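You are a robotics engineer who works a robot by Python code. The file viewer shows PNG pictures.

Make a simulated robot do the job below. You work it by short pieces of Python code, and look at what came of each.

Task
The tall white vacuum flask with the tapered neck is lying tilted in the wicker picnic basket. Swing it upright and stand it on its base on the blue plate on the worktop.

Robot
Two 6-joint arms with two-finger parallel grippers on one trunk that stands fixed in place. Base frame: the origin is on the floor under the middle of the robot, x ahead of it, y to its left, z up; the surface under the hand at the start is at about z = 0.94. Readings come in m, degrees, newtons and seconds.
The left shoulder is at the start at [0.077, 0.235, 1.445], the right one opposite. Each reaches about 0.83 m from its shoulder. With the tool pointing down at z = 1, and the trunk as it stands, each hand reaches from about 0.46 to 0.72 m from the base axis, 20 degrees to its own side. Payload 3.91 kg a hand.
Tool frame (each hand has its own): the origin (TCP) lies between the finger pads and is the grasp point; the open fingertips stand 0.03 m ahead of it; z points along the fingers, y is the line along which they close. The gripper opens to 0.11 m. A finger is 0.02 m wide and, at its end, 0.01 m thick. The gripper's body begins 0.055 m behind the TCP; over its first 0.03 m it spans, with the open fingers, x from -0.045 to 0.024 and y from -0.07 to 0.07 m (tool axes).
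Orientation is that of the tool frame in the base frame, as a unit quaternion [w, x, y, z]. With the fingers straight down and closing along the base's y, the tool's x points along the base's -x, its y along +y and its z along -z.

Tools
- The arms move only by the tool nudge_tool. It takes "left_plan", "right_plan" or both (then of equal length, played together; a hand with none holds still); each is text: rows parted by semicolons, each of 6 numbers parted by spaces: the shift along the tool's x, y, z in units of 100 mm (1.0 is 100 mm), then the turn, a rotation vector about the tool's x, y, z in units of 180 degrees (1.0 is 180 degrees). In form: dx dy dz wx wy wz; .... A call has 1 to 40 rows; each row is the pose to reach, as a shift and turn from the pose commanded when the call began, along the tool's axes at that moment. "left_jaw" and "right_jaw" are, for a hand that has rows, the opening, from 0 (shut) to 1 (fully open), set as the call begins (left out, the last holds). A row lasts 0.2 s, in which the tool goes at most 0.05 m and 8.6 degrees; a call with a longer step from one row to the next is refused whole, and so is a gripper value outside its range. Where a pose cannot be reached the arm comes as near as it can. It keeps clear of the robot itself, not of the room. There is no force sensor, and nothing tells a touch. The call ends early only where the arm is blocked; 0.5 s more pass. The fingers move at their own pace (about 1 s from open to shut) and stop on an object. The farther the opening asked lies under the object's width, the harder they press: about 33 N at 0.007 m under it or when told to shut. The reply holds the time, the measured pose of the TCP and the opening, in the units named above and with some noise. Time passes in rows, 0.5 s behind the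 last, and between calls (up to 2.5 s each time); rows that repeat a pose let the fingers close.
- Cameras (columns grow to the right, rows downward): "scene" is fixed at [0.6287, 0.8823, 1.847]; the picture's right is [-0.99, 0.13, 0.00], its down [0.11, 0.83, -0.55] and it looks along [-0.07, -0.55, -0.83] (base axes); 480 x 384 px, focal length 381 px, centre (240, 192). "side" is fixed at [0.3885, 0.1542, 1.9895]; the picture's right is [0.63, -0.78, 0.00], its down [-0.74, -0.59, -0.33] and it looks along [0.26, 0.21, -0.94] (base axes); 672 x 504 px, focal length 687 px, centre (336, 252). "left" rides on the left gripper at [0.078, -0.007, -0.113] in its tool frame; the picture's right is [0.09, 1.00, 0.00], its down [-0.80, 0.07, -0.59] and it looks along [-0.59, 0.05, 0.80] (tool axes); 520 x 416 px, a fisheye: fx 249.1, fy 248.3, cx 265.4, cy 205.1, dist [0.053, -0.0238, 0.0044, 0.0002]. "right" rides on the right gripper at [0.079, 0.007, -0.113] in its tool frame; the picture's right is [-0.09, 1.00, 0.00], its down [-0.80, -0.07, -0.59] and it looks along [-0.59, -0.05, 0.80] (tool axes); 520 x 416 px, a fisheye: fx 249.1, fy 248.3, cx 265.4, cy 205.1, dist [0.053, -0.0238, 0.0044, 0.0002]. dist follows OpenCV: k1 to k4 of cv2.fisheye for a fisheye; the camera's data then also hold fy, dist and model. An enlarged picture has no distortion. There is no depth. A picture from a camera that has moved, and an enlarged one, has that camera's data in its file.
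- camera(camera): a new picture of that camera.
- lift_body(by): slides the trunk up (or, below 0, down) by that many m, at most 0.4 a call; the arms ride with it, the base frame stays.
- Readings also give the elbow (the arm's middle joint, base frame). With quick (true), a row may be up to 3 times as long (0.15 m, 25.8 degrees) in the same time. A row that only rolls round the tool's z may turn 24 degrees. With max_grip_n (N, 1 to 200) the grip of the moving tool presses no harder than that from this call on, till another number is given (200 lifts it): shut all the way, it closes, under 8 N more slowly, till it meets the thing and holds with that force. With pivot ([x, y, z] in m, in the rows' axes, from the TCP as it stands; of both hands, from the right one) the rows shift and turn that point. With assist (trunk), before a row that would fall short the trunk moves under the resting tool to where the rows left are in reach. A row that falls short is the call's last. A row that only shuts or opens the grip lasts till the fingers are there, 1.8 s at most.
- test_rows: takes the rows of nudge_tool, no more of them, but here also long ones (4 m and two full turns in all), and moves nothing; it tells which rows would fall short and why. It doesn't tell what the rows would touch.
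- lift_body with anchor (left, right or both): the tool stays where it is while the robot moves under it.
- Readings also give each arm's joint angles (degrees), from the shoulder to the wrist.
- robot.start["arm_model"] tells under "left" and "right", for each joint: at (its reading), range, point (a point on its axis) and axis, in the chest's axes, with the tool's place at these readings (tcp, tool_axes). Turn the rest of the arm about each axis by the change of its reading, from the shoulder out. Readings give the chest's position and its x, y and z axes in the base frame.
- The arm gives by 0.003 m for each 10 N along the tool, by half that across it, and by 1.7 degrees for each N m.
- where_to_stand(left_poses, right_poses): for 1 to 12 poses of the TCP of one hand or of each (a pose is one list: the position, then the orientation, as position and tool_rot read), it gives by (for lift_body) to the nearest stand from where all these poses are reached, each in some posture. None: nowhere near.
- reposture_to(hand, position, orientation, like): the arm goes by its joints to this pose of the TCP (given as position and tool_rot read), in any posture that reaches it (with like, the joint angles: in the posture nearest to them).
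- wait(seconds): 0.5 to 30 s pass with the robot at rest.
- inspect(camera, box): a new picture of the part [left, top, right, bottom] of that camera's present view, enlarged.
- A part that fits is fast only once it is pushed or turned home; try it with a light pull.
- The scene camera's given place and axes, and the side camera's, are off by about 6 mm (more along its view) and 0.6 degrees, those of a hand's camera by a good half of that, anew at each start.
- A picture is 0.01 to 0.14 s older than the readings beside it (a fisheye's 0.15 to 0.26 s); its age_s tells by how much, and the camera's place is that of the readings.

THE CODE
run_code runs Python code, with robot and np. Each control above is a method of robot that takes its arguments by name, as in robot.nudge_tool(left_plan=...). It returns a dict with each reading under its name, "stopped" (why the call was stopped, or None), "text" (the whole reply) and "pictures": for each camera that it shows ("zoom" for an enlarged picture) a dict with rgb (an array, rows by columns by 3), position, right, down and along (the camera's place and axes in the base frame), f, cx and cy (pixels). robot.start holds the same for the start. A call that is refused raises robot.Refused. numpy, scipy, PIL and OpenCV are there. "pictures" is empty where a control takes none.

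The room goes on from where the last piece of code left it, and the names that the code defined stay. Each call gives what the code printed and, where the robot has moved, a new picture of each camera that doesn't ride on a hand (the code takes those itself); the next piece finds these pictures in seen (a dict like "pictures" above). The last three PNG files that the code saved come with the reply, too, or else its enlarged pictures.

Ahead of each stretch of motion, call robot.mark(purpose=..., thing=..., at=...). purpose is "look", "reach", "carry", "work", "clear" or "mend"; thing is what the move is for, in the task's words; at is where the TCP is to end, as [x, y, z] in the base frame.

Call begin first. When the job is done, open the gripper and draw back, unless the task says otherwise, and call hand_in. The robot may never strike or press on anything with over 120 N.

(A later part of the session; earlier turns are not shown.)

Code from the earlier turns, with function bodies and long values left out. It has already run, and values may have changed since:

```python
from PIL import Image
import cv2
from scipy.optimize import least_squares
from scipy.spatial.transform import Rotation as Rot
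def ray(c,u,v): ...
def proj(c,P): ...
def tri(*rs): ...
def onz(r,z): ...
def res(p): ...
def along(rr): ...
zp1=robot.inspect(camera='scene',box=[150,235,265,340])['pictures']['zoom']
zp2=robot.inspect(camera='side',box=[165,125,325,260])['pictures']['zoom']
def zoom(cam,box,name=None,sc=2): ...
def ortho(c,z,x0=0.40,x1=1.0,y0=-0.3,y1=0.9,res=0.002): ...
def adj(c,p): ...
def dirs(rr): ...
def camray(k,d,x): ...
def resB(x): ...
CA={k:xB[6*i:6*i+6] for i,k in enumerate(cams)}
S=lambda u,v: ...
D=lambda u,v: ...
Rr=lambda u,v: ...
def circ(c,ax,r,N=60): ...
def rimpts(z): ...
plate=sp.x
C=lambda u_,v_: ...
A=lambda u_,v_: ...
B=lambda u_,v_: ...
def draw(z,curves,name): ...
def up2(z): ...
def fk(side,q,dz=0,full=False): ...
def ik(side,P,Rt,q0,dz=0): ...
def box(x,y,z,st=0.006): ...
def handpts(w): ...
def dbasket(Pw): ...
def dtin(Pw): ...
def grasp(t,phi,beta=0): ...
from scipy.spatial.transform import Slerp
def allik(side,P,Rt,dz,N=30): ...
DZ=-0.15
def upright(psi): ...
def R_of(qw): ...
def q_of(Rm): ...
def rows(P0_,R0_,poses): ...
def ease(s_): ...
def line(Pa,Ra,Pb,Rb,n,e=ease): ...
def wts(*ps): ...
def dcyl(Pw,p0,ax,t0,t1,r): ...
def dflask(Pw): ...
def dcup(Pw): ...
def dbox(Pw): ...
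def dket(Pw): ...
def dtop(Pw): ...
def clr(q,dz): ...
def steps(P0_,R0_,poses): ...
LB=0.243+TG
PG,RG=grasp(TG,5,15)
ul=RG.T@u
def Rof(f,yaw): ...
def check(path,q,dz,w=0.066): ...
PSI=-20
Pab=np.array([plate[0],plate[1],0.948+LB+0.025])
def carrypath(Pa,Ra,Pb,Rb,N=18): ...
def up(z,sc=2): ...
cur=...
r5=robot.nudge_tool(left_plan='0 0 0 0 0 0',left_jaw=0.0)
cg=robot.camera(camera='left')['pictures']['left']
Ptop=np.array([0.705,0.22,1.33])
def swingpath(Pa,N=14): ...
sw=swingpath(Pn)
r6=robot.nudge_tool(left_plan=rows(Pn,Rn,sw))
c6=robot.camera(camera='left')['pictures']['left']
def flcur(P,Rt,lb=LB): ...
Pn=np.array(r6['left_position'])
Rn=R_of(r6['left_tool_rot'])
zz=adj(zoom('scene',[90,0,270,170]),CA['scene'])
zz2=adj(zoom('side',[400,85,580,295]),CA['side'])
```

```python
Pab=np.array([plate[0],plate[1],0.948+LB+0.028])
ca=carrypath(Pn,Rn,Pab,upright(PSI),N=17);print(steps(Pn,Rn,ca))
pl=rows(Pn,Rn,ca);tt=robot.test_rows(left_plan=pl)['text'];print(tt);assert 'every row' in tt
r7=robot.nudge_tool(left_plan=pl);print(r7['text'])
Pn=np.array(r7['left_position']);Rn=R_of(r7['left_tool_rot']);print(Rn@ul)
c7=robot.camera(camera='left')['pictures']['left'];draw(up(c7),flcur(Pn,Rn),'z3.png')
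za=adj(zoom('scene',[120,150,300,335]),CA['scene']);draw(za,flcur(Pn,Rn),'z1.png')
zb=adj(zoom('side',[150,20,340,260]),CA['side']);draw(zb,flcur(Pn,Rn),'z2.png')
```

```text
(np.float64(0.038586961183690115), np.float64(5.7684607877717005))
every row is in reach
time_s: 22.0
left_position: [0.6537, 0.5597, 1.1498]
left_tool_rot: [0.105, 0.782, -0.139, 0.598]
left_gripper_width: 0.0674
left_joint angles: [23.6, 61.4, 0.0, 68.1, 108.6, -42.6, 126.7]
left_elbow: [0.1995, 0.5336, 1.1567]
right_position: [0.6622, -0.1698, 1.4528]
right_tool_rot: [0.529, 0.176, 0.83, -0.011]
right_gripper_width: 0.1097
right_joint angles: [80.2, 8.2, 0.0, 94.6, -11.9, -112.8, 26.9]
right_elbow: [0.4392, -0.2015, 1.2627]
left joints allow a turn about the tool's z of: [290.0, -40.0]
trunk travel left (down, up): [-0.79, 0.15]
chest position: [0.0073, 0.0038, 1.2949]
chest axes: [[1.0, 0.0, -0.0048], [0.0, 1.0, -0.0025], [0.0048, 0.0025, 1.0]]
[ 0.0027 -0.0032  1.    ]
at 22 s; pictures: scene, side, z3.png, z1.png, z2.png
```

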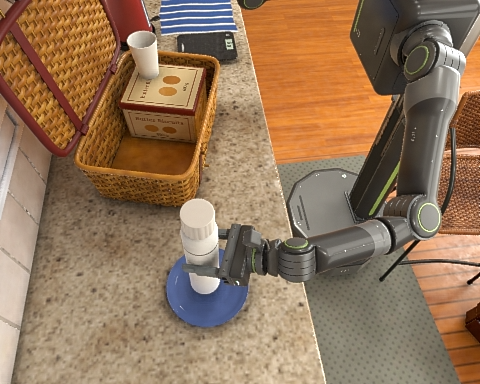

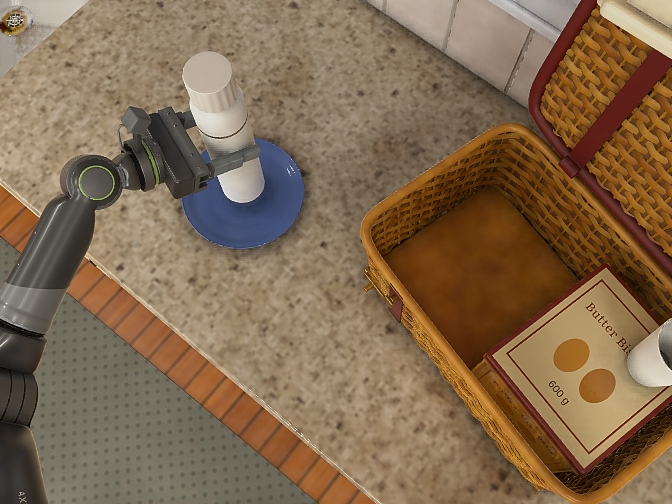

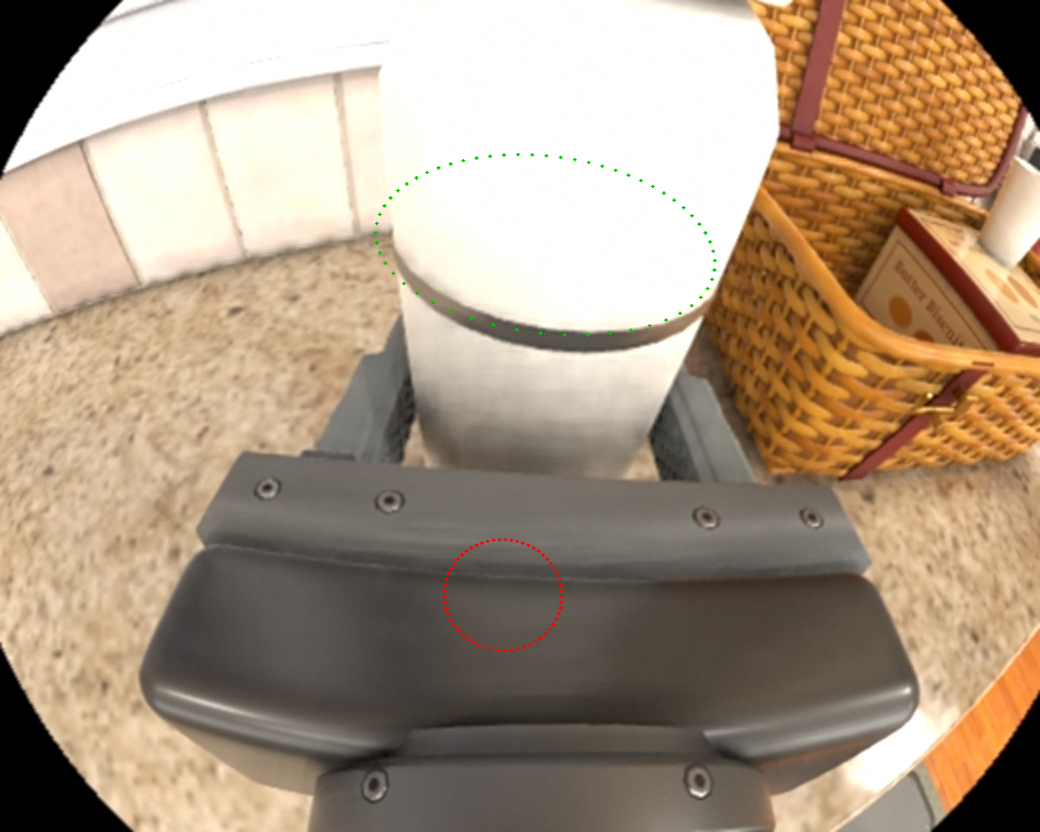

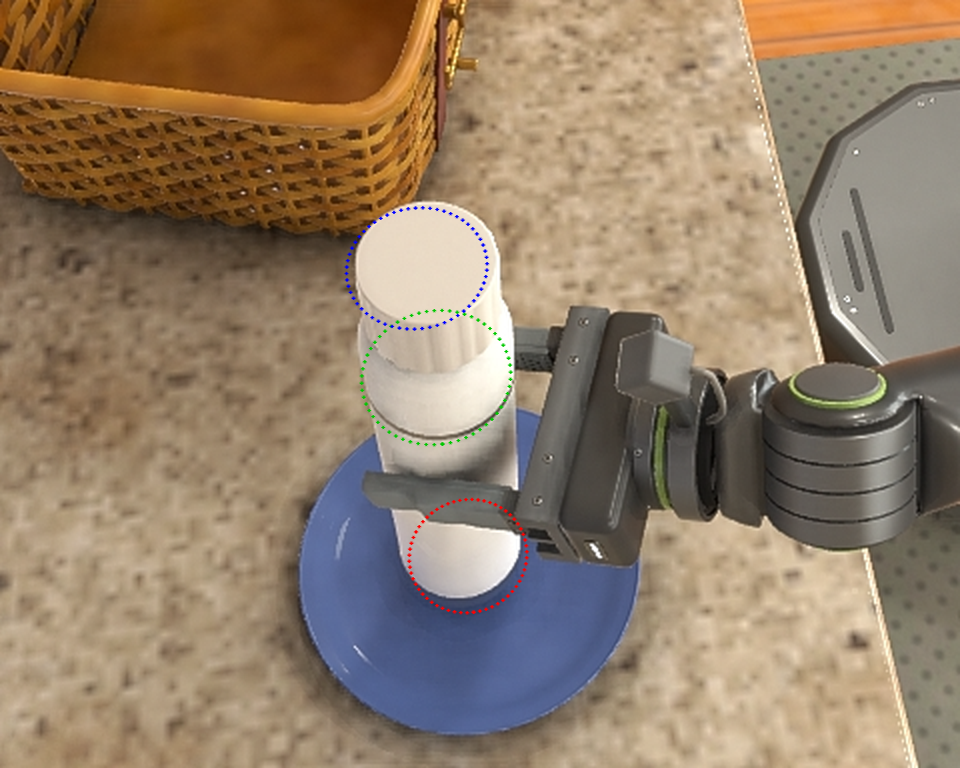

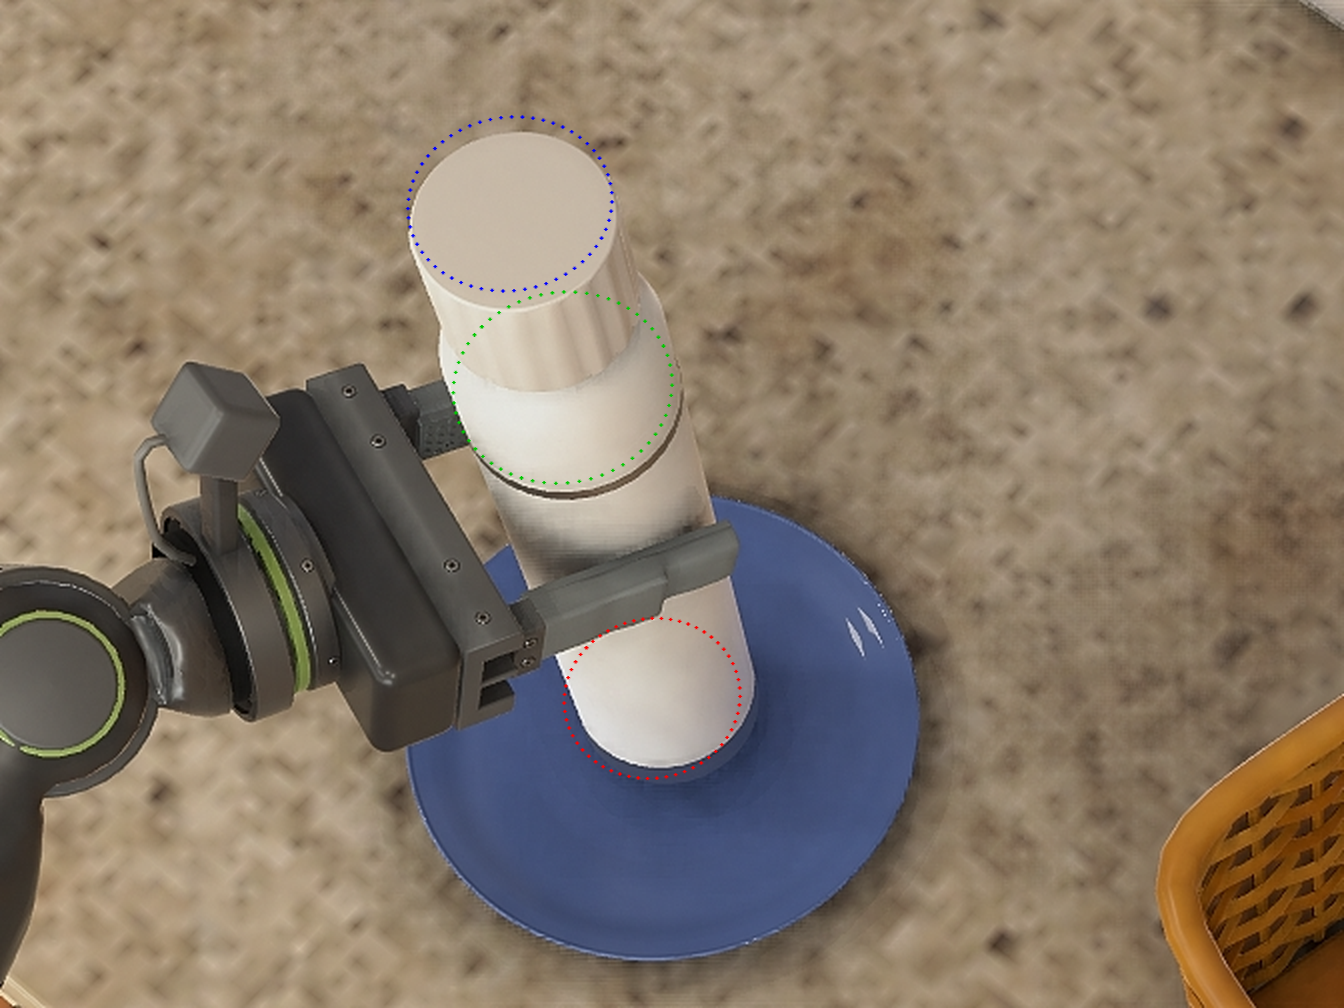

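```python
zc=adj(zoom('scene',[165,240,245,304],'z1.png'),CA['scene'])
zd2=adj(zoom('side',[190,140,302,224],'z2.png'),CA['side'])
ze=adj(zoom('scene',[160,195,240,259],'z3.png'),CA['scene'])
```

```text
at 22 s; pictures: z1.png, z2.png, z3.png
```

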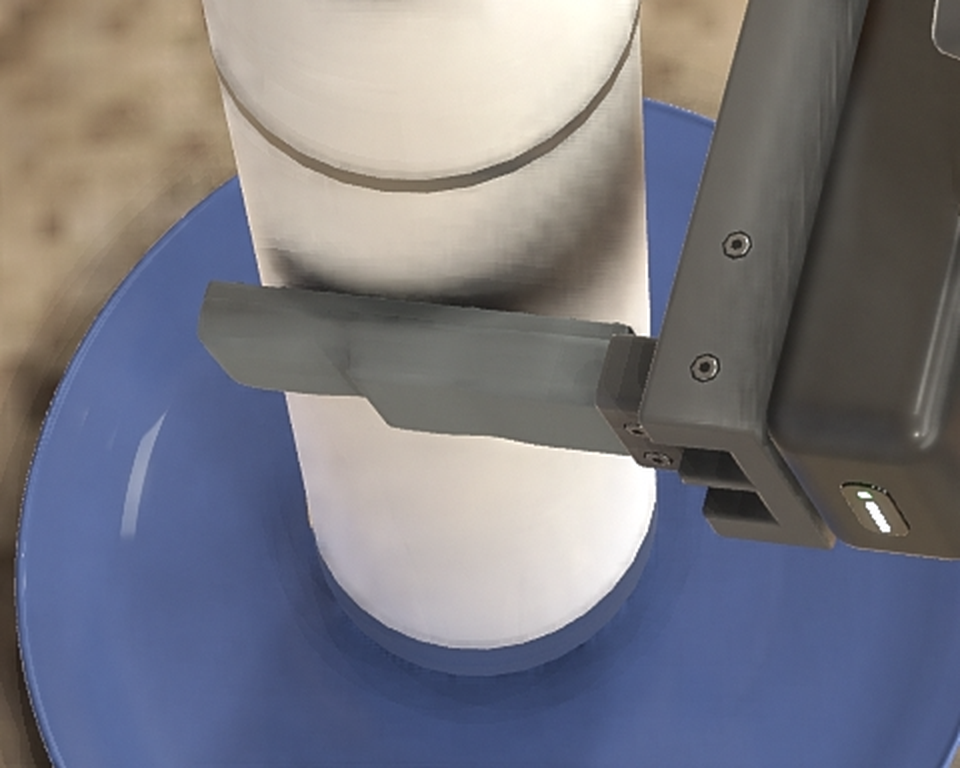

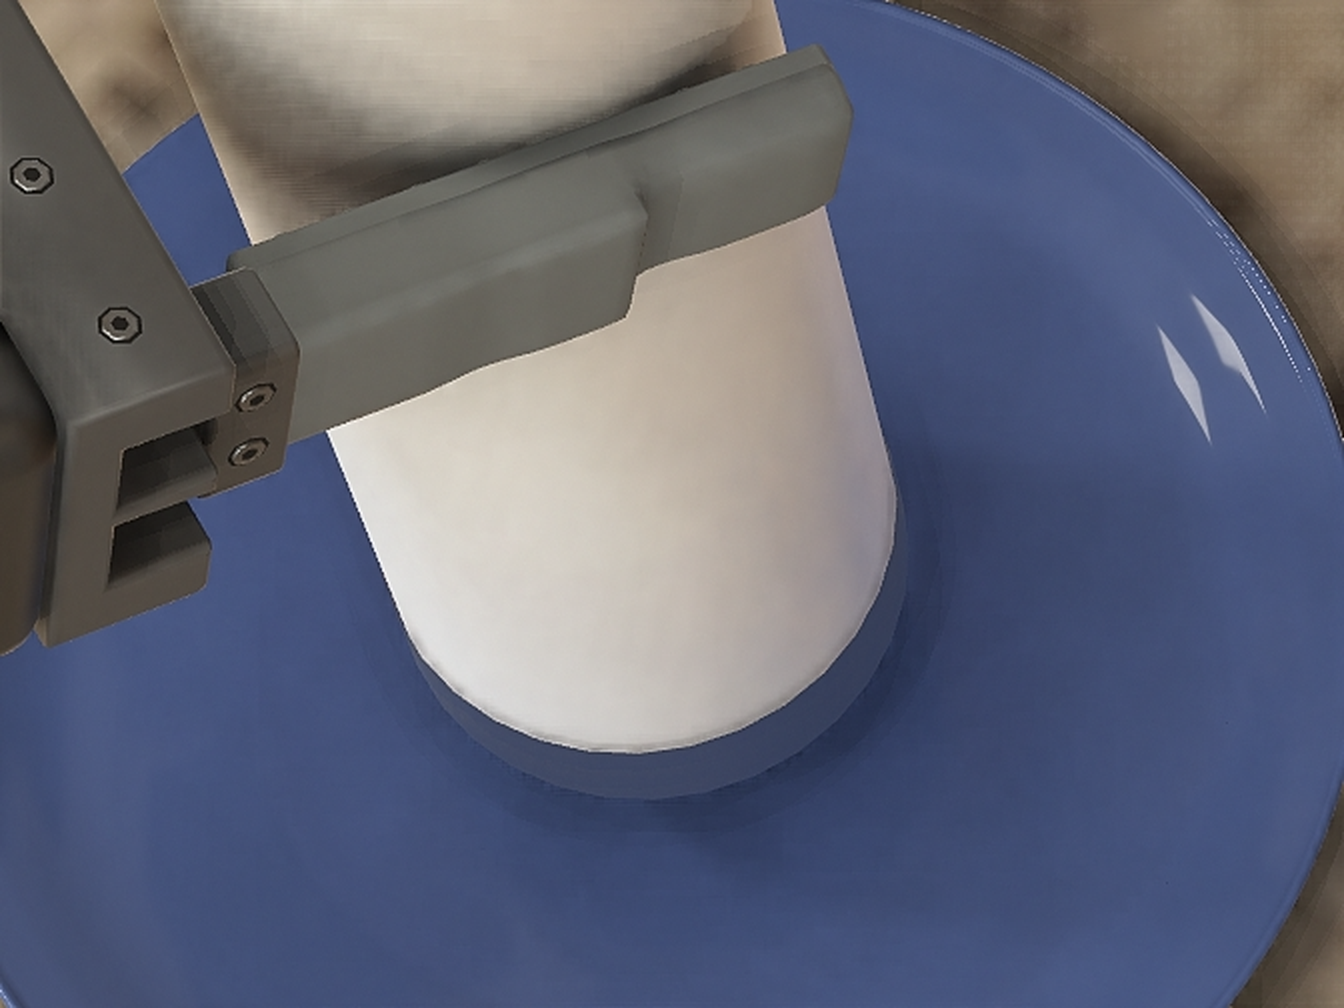

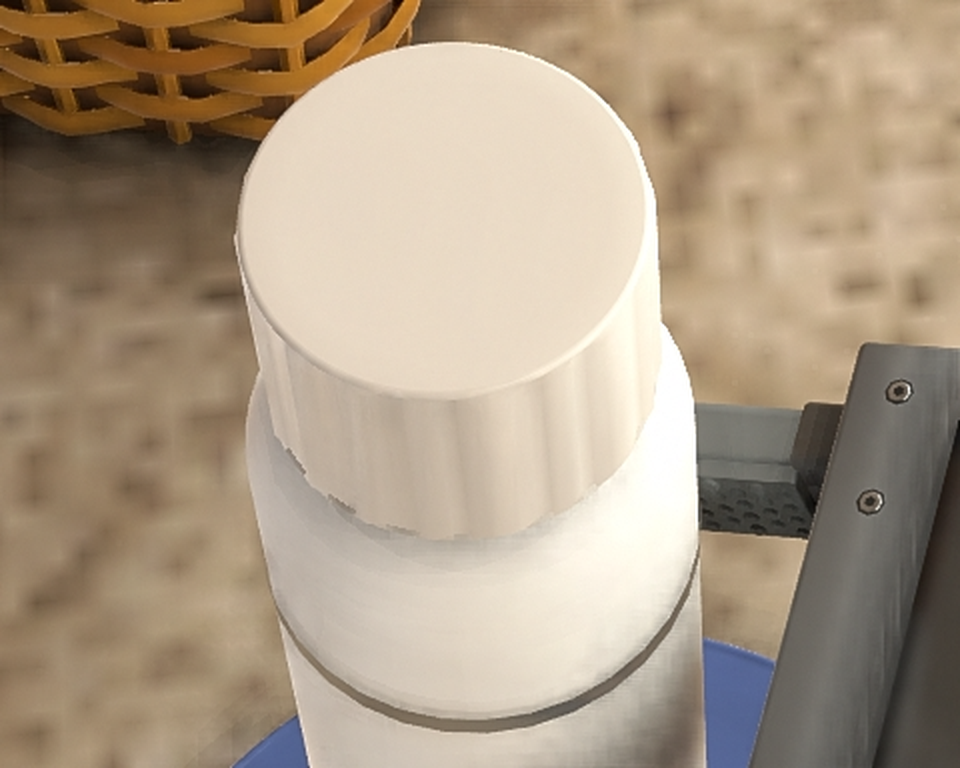

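```python
sil=[ray(zc,*p) for p in[(205,20),(250,235),(290,410),(308,510),(641,60),(650,310),(656,480)]]+[ray(zd2,*p) for p in[(160,10),(248,235),(330,440),(400,615),(776,5),(826,215),(885,450)]]
basep=[ray(zc,*p) for p in[(350,620),(410,664),(475,676),(540,664),(600,628),(640,578)]]+[ray(zd2,*p) for p in[(445,712),(520,772),(645,799),(750,775),(840,712),(895,625)]]
whitep=[ray(zc,*p) for p in[(345,590),(400,634),(475,649),(545,634),(605,594),(642,545)]]+[ray(zd2,*p) for p in[(440,682),(520,733),(635,754),(750,726),(840,660),(885,575)]]
topp=[ray(ze,*p) for p in[(240,225),(275,120),(345,67),(455,42),(560,68),(625,130),(647,210),(615,305),(540,372),(430,397),(320,366),(262,305)]]+[ray(zb,*p) for p in[(412,220),(440,165),(520,132),(585,155),(614,210),(590,275),(510,309),(440,283)]]
def resF(p):
    b=p[:3];ax=np.array([p[3],p[4],1.]);ax/=np.linalg.norm(ax);out=[]
    for o,d in sil:
        n=np.cross(d,ax);n/=np.linalg.norm(n);out.append(abs((b-o)@n)-p[5])
    def cres(rs,c,r):
        for o,d in rs:
            x=o+d*((c-o)@ax)/(d@ax);out.append(np.linalg.norm(x-c)-r)
    cres(basep,b,p[8]);cres(whitep,b+ax*p[9],p[5]);cres(topp,b+ax*p[6],p[7])
    return np.array(out)
sF=least_squares(resF,[0.657,0.556,0.977,0,0,0.0335,0.325,0.028,0.0335,0.01]);print(sF.x,np.std(sF.fun))
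bF=sF.x[:3];axF=np.array([sF.x[3],sF.x[4],1.]);axF/=np.linalg.norm(axF);print('tilt deg',np.degrees(axF[:2]),'base in tool',Rn.T@(bF-Pn),'below tcp',Pn[2]-bF[2])
# plate floor: inner ring seen in the first zooms
pa1=adj(zp1,CA['scene']);pa2=adj(zp2,CA['side'])
for z_,nm in((zp1,'z1.png'),(zp2,'z2.png')):
    g=cv2.GaussianBlur(z_['rgb'].astype(np.float32),(0,0),1.5).sum(2);hp=g-cv2.GaussianBlur(g,(0,0),12)
    Image.fromarray(np.clip(128+hp*22,0,255).astype(np.uint8)).resize((z_['rgb'].shape[1]*2,z_['rgb'].shape[0]*2)).save(nm)
```

```text
[ 0.657   0.5552  0.976  -0.0189  0.0021  0.0338  0.3243  0.0282  0.0346
  0.0128] 0.00034361805971752147
tilt deg [-1.0817  0.1181] base in tool [-0.1665  0.0035  0.0501] below tcp 0.1737975685904799
at 22 s; pictures: z1.png, z2.png
```

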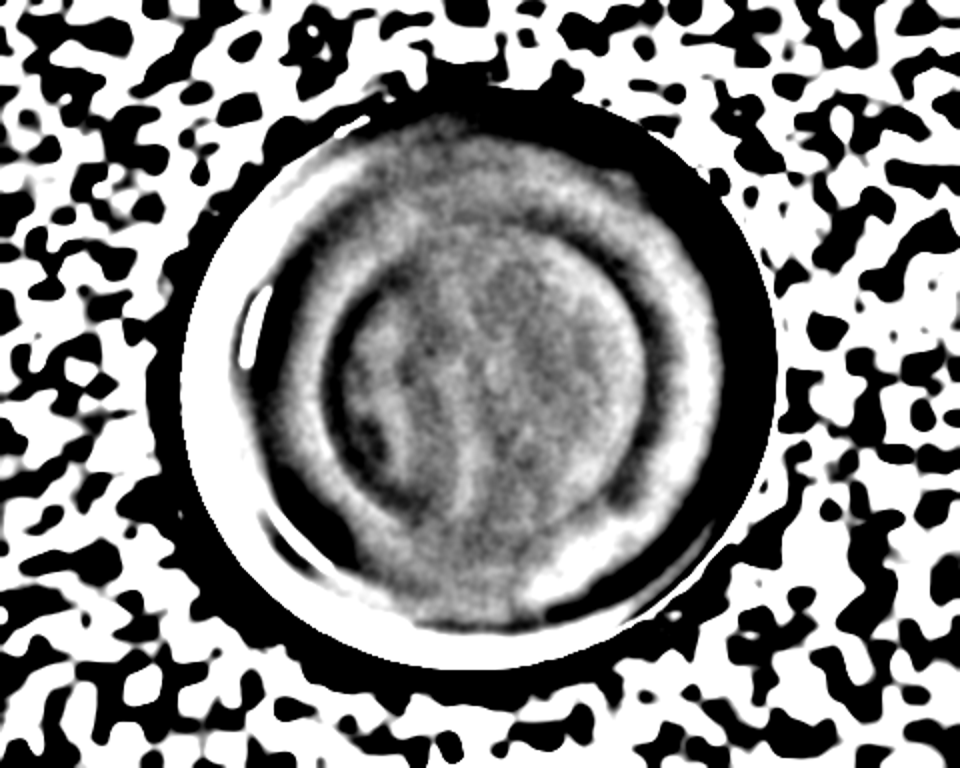

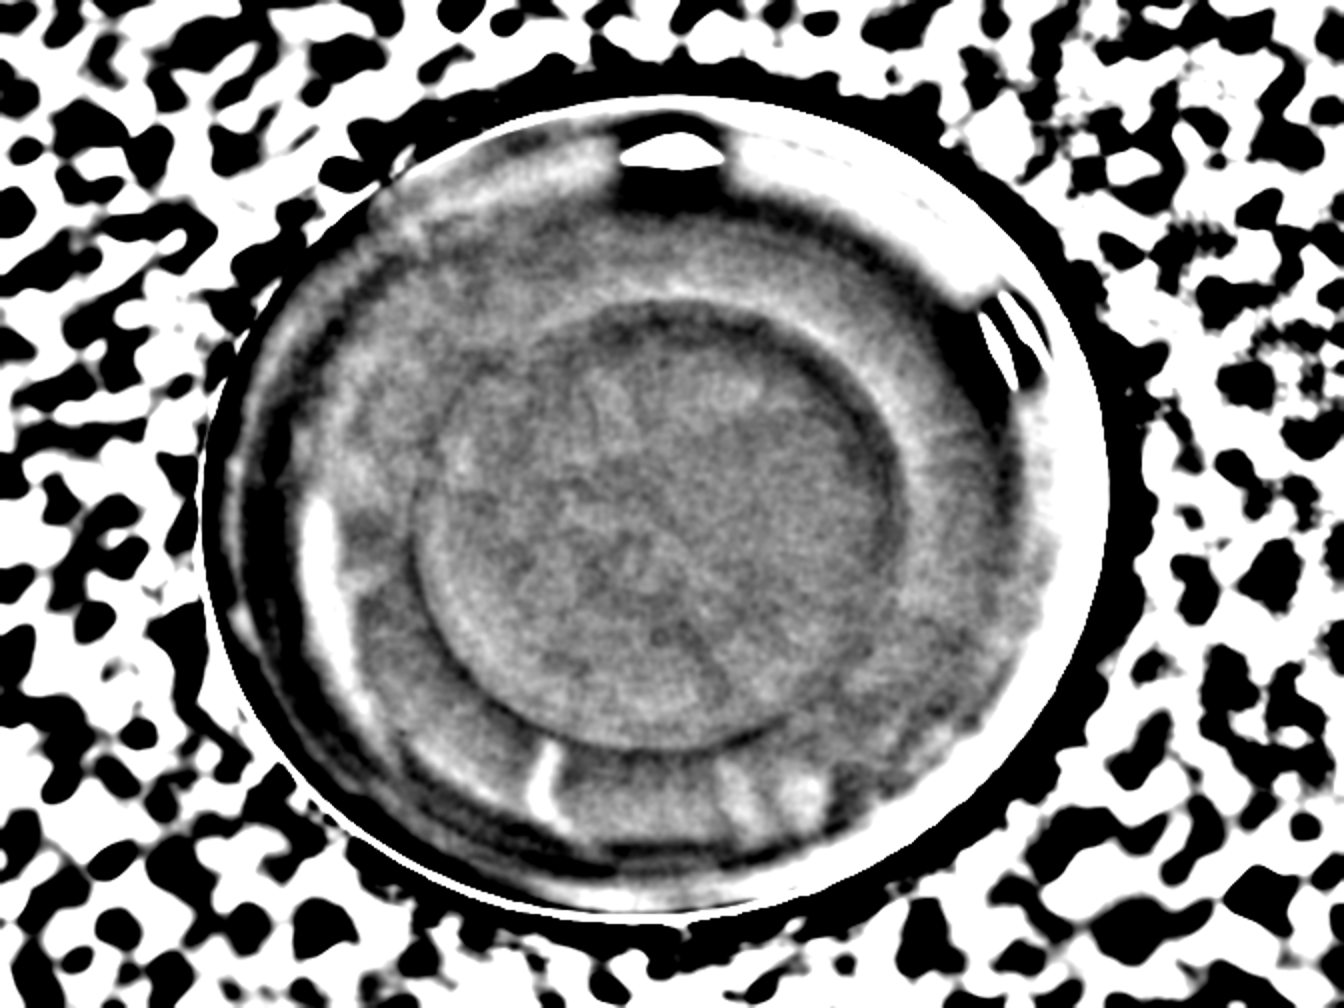

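```python
fr=[ray(pa2,x/2,y/2) for x,y in[(680,299),(790,330),(870,400),(905,500),(415,540),(445,645),(530,718),(650,748),(760,728)]]+[ray(pa1,x/2,y/2) for x,y in[(326,385),(350,305),(400,258),(520,226),(600,268),(643,360),(620,465),(350,475),(410,520)]]
s2=least_squares(lambda p:[np.linalg.norm(onz(rr,p[2])[:2]-p[:2])-p[3] for rr in fr],[0.65,0.56,0.95,0.05]);print(s2.x,np.std(s2.fun))
s3=least_squares(lambda p:[np.linalg.norm(onz(rr,p[0])[:2]-plate[:2])-p[1] for rr in fr],[0.95,0.05]);print(s3.x,np.std(s3.fun))
```

```text
[0.652  0.5574 0.9484 0.0536] 0.000676954794240413
[0.9472 0.0536] 0.0009235197797687947
at 22 s; pictures: none, as the robot has not moved
```

```python
cr=np.cross(axF,[0,0,1.]);Rc=Rot.from_rotvec(cr/np.linalg.norm(cr)*np.arcsin(np.linalg.norm(cr))).as_matrix()
btool=Rn.T@(bF-Pn);axtool=Rn.T@axF
Rset=Rc@Rn;Pset=np.array([0.654,0.556,0.9472])-Rset@btool;print(Pset,Pset-Pn)
n=6;sl=Slerp([0,1],Rot.from_matrix([Rn,Rset]));pd=[]
for k in range(1,n+1):
    s1=ease(min(1,k/4));s_=[0.15,0.42,0.68,0.86,0.96,1.0][k-1]
    pd.append((Pn+(Pset-Pn)*np.array([s1,s1,s_]),sl(s1).as_matrix()))
robot.mark(purpose='carry',thing='white vacuum flask',at=[float(v) for v in Pset])
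r8=robot.nudge_tool(left_plan=rows(Pn,Rn,pd));print(r8['text'])
Pn=np.array(r8['left_position']);Rn=R_of(r8['left_tool_rot']);print(Pn+Rn@btool,np.degrees((Rn@axtool)[:2]))
zc=adj(zoom('scene',[165,240,245,304],'z1.png'),CA['scene'])
zd2=adj(zoom('side',[190,140,302,224],'z2.png'),CA['side'])
zb=adj(zoom('side',[150,20,340,260]),CA['side'])
b0=np.array([0.654,0.556,0.948]);Z=np.array([0,0,1.])
cv_=[(circ(b0,Z,0.0346),(255,0,0)),(circ(b0+Z*0.0128,Z,0.0338),(0,200,0)),(circ(b0+Z*0.3243,Z,0.0282),(0,0,255))]
draw(zc,cv_,'z1.png');draw(zd2,cv_,'z2.png');draw(zb,cv_,'z3.png')
```

```text
[0.654  0.5602 1.121 ] [ 0.0003  0.0005 -0.0288]
time_s: 23.5
left_position: [0.654, 0.5575, 1.1291]
left_tool_rot: [0.105, 0.786, -0.139, 0.593]
left_gripper_width: 0.0674
left_joint angles: [23.4, 59.4, 0.0, 66.1, 108.6, -42.8, 124.0]
left_elbow: [0.203, 0.5297, 1.1433]
right_position: [0.6625, -0.1703, 1.4541]
right_tool_rot: [0.53, 0.176, 0.83, -0.01]
right_gripper_width: 0.1097
right_joint angles: [80.1, 8.1, 0.0, 94.3, -12.0, -112.6, 26.9]
right_elbow: [0.4432, -0.2034, 1.2601]
left joints allow a turn about the tool's z of: [290.0, -50.0]
trunk travel left (down, up): [-0.79, 0.15]
chest position: [0.0042, 0.0016, 1.2936]
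chest axes: [[1.0, 0.0001, -0.0031], [-0.0001, 1.0, -0.0011], [0.0031, 0.0011, 1.0]]
[0.6551 0.5533 0.9553] [-0.3593 -0.0097]
at 24 s; pictures: scene, side, z1.png, z2.png, z3.png
```

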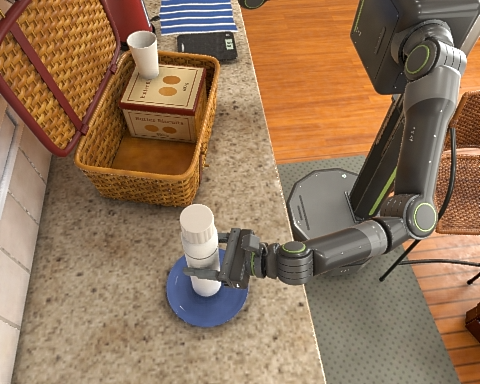

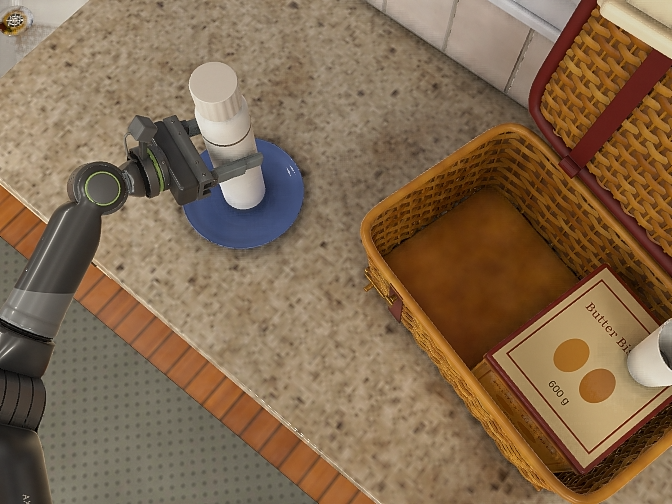

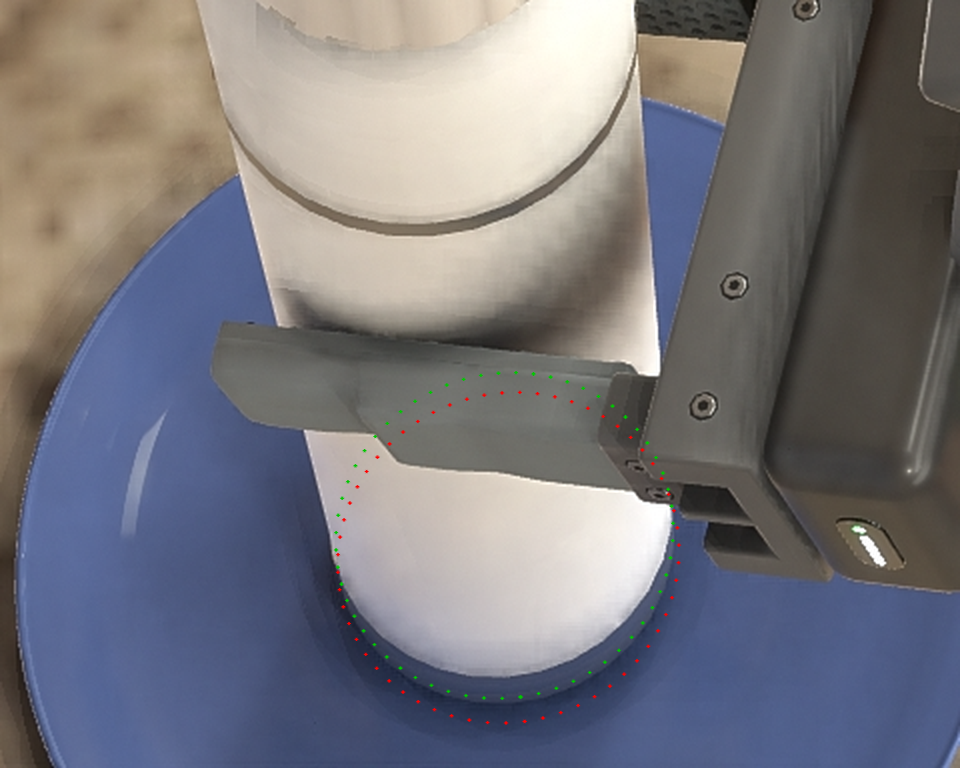

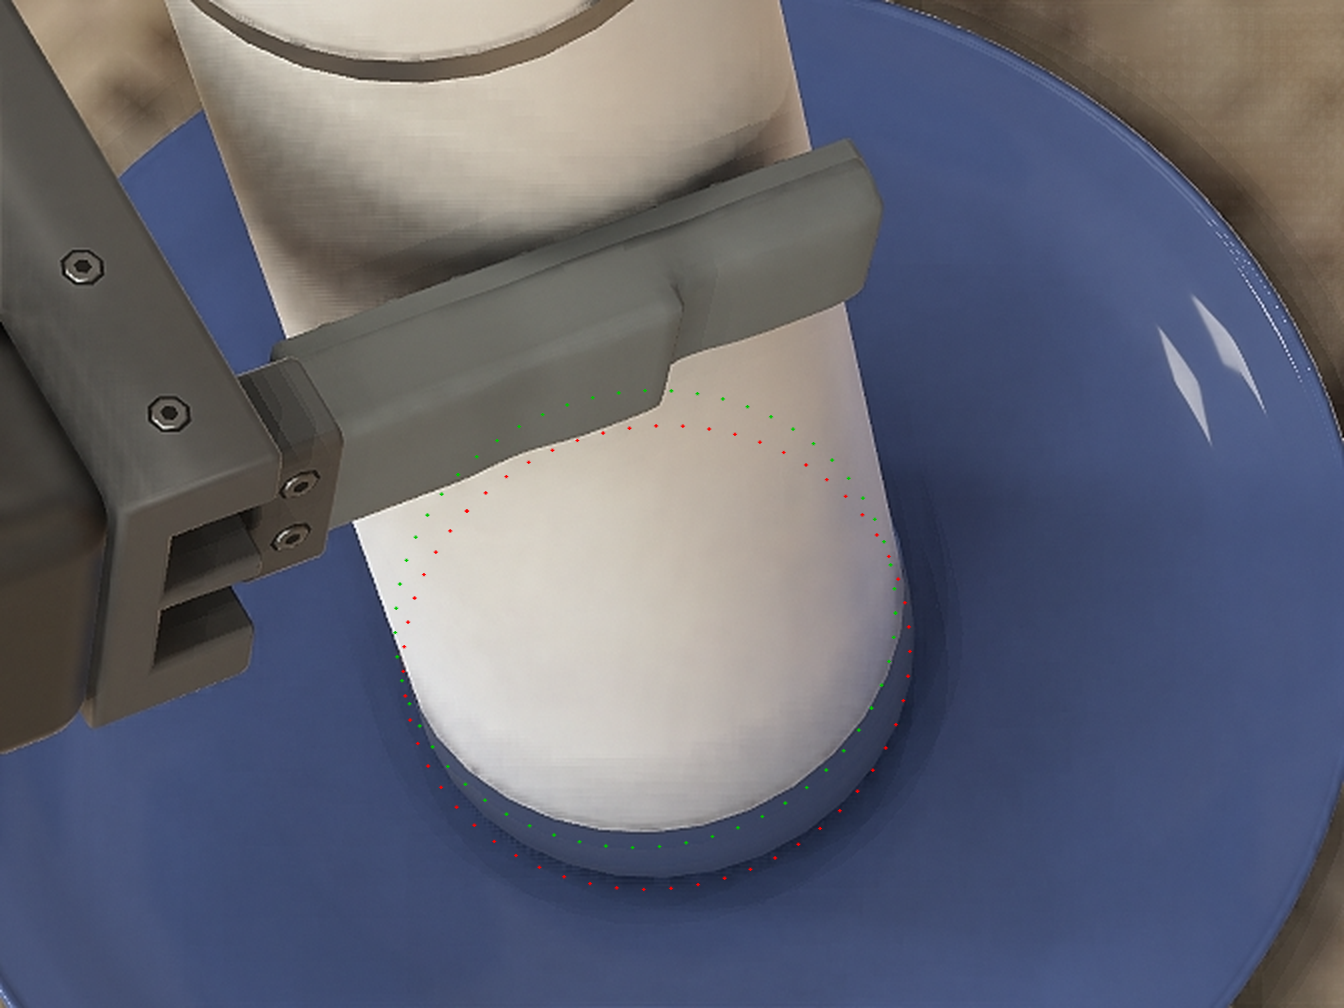

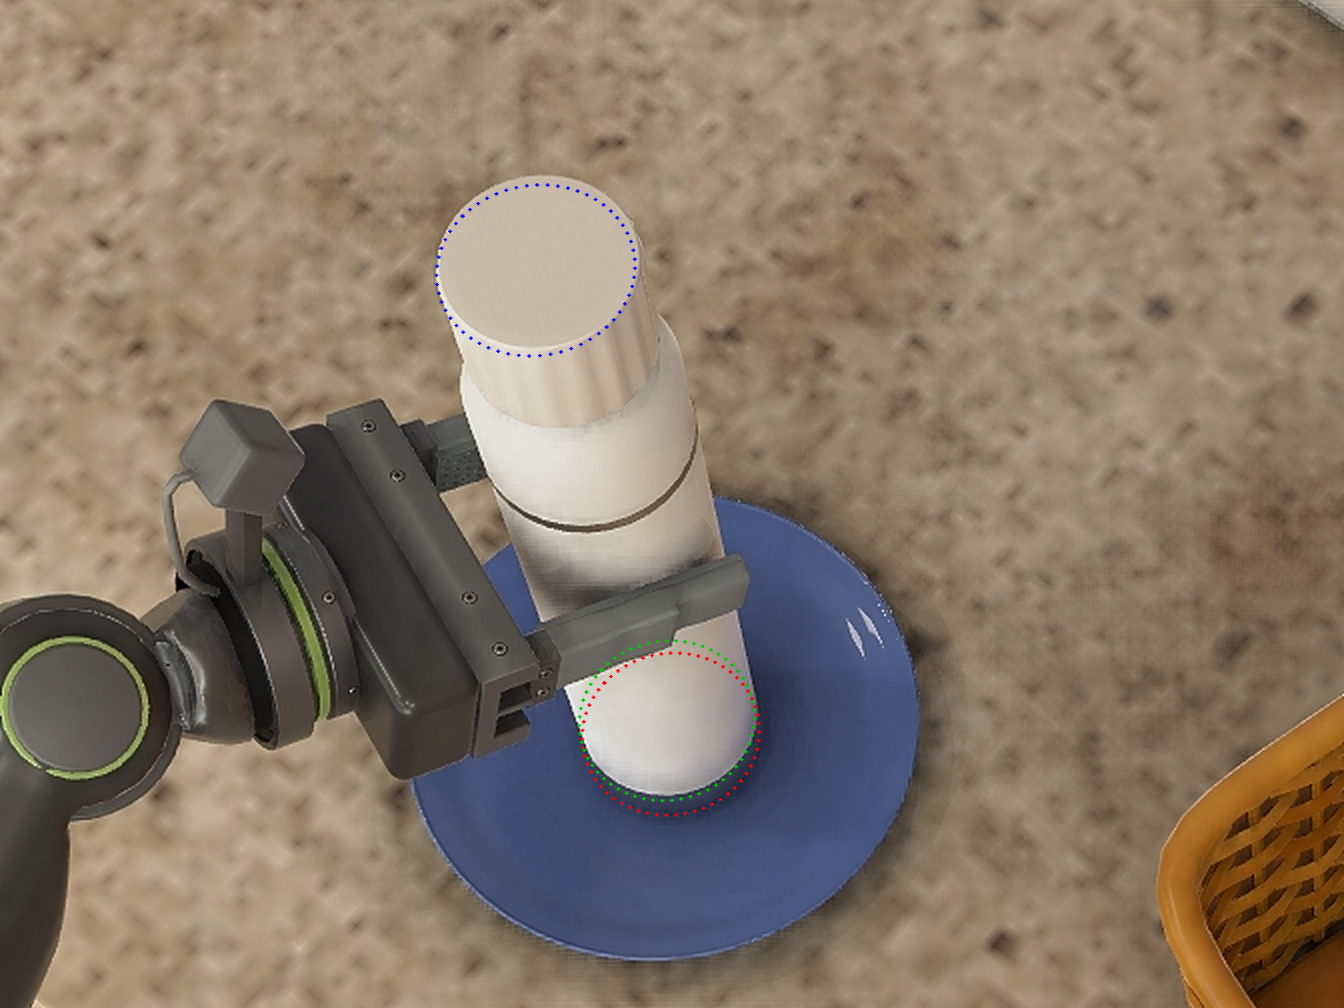

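```python
Pback=Pn-Rn[:,2]*0.13
robot.mark(purpose='clear',thing='white vacuum flask',at=[float(v) for v in Pback])
upm=(Pn+[0,0,0.005],Rn)
tt=robot.test_rows(left_plan=rows(Pn,Rn,[upm]+line(upm[0],Rn,Pback+[0,0,0.005],Rn,6)))['text'];print(tt);assert 'every row' in tt
r9=robot.nudge_tool(left_plan=rows(Pn,Rn,[upm,upm]),left_jaw=1.0);print(r9['text'])
if r9['left_gripper_width']>0.095:
    P9=np.array(r9['left_position']);R9=R_of(r9['left_tool_rot'])
    r10=robot.nudge_tool(left_plan=rows(P9,R9,line(P9,R9,P9-R9[:,2]*0.13,R9,6)));print(r10['text'])
zc=adj(zoom('scene',[130,185,290,335]),CA['scene']);zb=adj(zoom('side',[150,20,340,260]),CA['side'])
b0=np.array([0.655,0.554,0.954])
cv_=[(circ(b0,Z,0.0346),(255,0,0)),(circ(b0+Z*0.3243,Z,0.0282),(0,0,255)),(circ(plate[:3],Z,plate[3]),(255,255,0))]
draw(zc,cv_,'z1.png');draw(zb,cv_,'z2.png')
Image.fromarray(up(robot.camera(camera='left')['pictures']['left'])['rgb']).save('z3.png')
```

```text
every row is in reach
time_s: 24.7
left_position: [0.6521, 0.5577, 1.1261]
left_tool_rot: [0.106, 0.788, -0.139, 0.591]
left_gripper_width: 0.1097
left_joint angles: [23.2, 59.5, 0.0, 66.4, 108.4, -42.9, 124.4]
left_elbow: [0.2022, 0.5304, 1.1434]
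right_position: [0.6628, -0.1695, 1.454]
right_tool_rot: [0.53, 0.176, 0.83, -0.012]
right_gripper_width: 0.1097
right_joint angles: [80.2, 8.2, 0.0, 94.5, -11.9, -112.7, 26.9]
right_elbow: [0.4418, -0.2043, 1.2607]
left joints allow a turn about the tool's z of: [290.0, -40.0]
trunk travel left (down, up): [-0.79, 0.15]
chest position: [0.0049, 0.0015, 1.2957]
chest axes: [[1.0, 0.0, -0.0044], [0.0, 1.0, -0.002], [0.0044, 0.002, 1.0]]
time_s: 27.0
left_position: [0.5352, 0.6004, 1.1619]
left_tool_rot: [0.105, 0.788, -0.139, 0.591]
left_gripper_width: 0.1097
left_joint angles: [-7.5, 84.6, 0.0, 80.5, 158.3, -31.7, 100.8]
left_elbow: [0.0798, 0.5845, 1.2611]
right_position: [0.6628, -0.1696, 1.4538]
right_tool_rot: [0.53, 0.176, 0.83, -0.012]
right_gripper_width: 0.1097
right_joint angles: [80.1, 8.2, 0.0, 94.3, -11.8, -112.5, 26.9]
right_elbow: [0.4457, -0.2054, 1.2604]
left joints allow a turn about the tool's z of: [270.0, -70.0]
trunk travel left (down, up): [-0.79, 0.15]
chest position: [0.005, 0.0031, 1.2933]
chest axes: [[1.0, 0.0, -0.0037], [0.0, 1.0, -0.0022], [0.0037, 0.0022, 1.0]]
at 27 s; pictures: scene, side, z1.png, z2.png, z3.png
```

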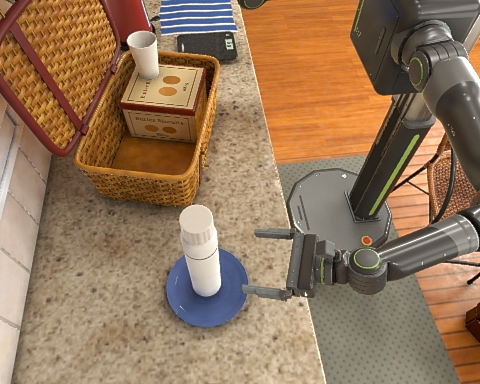

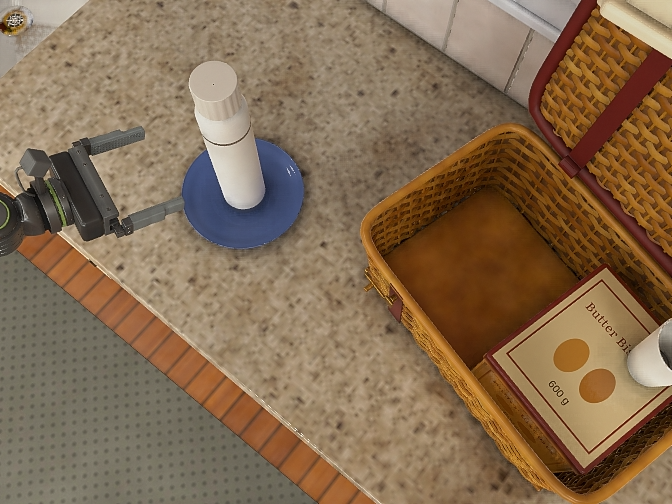

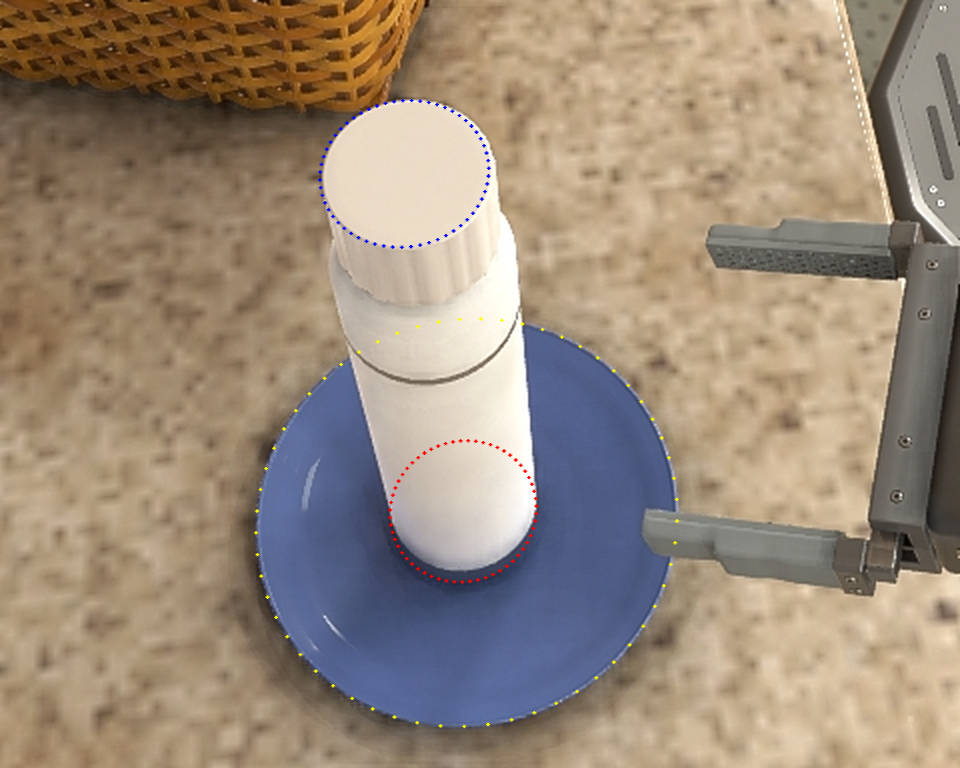

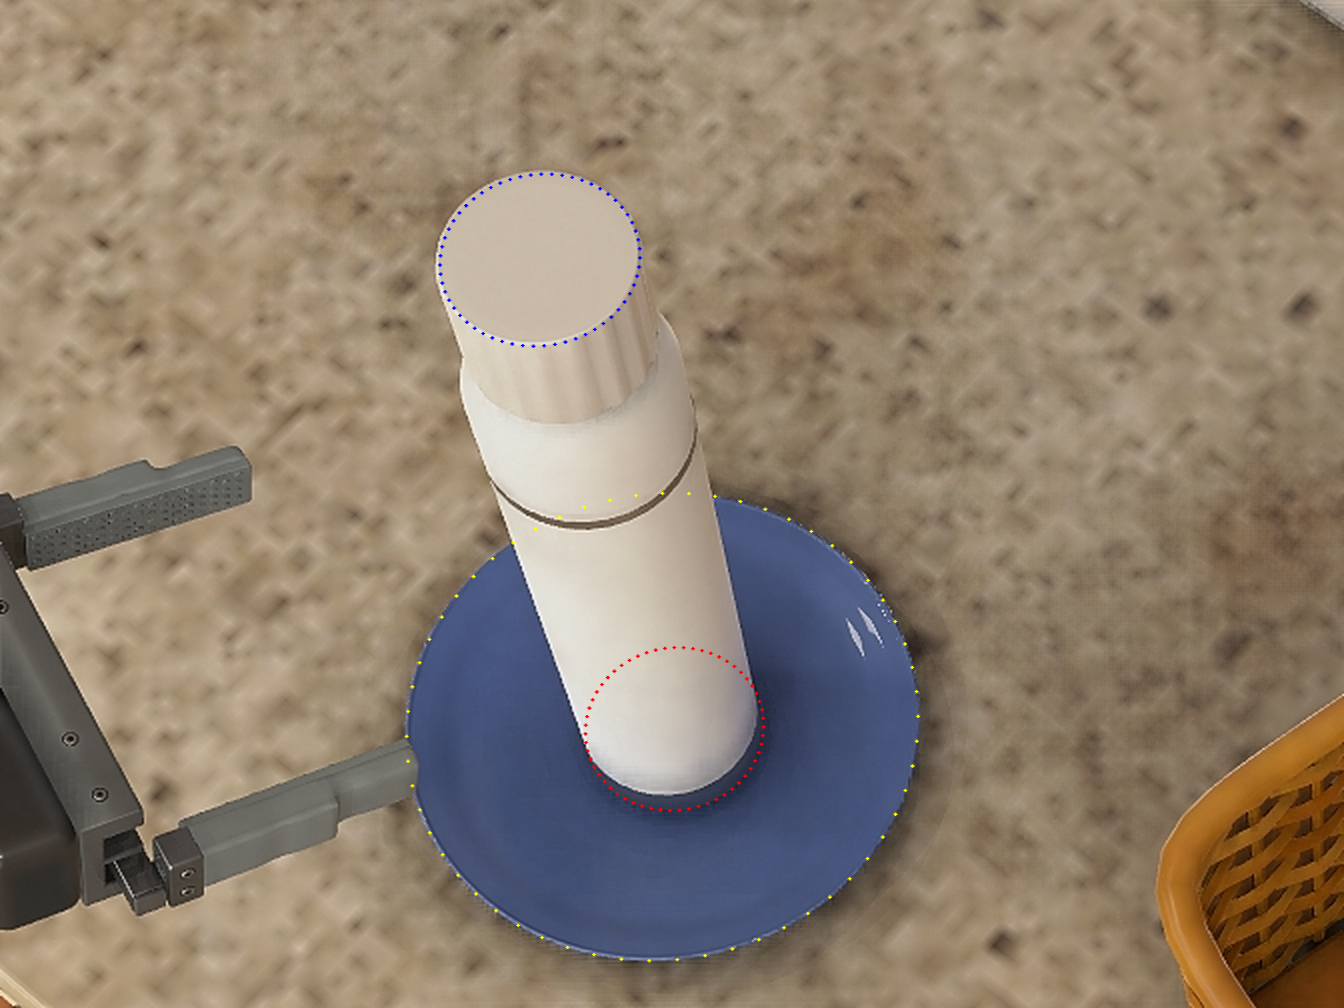

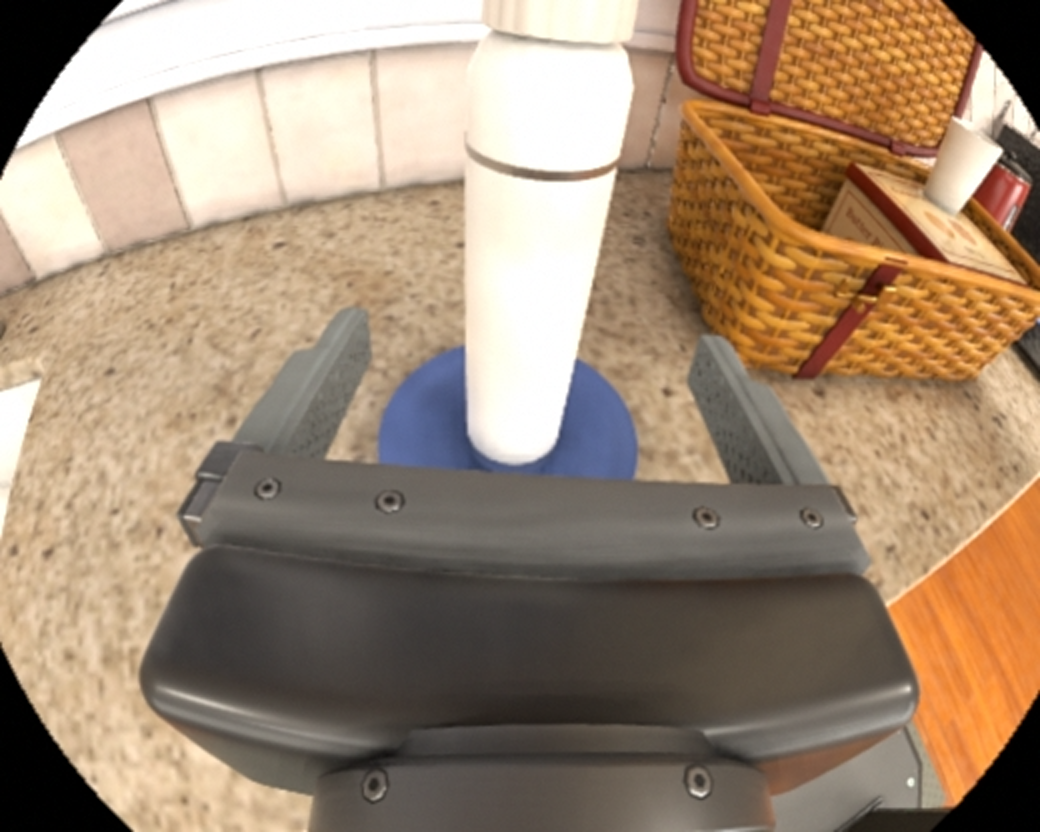

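Request:
hand_in()

```text
Handed in.
```

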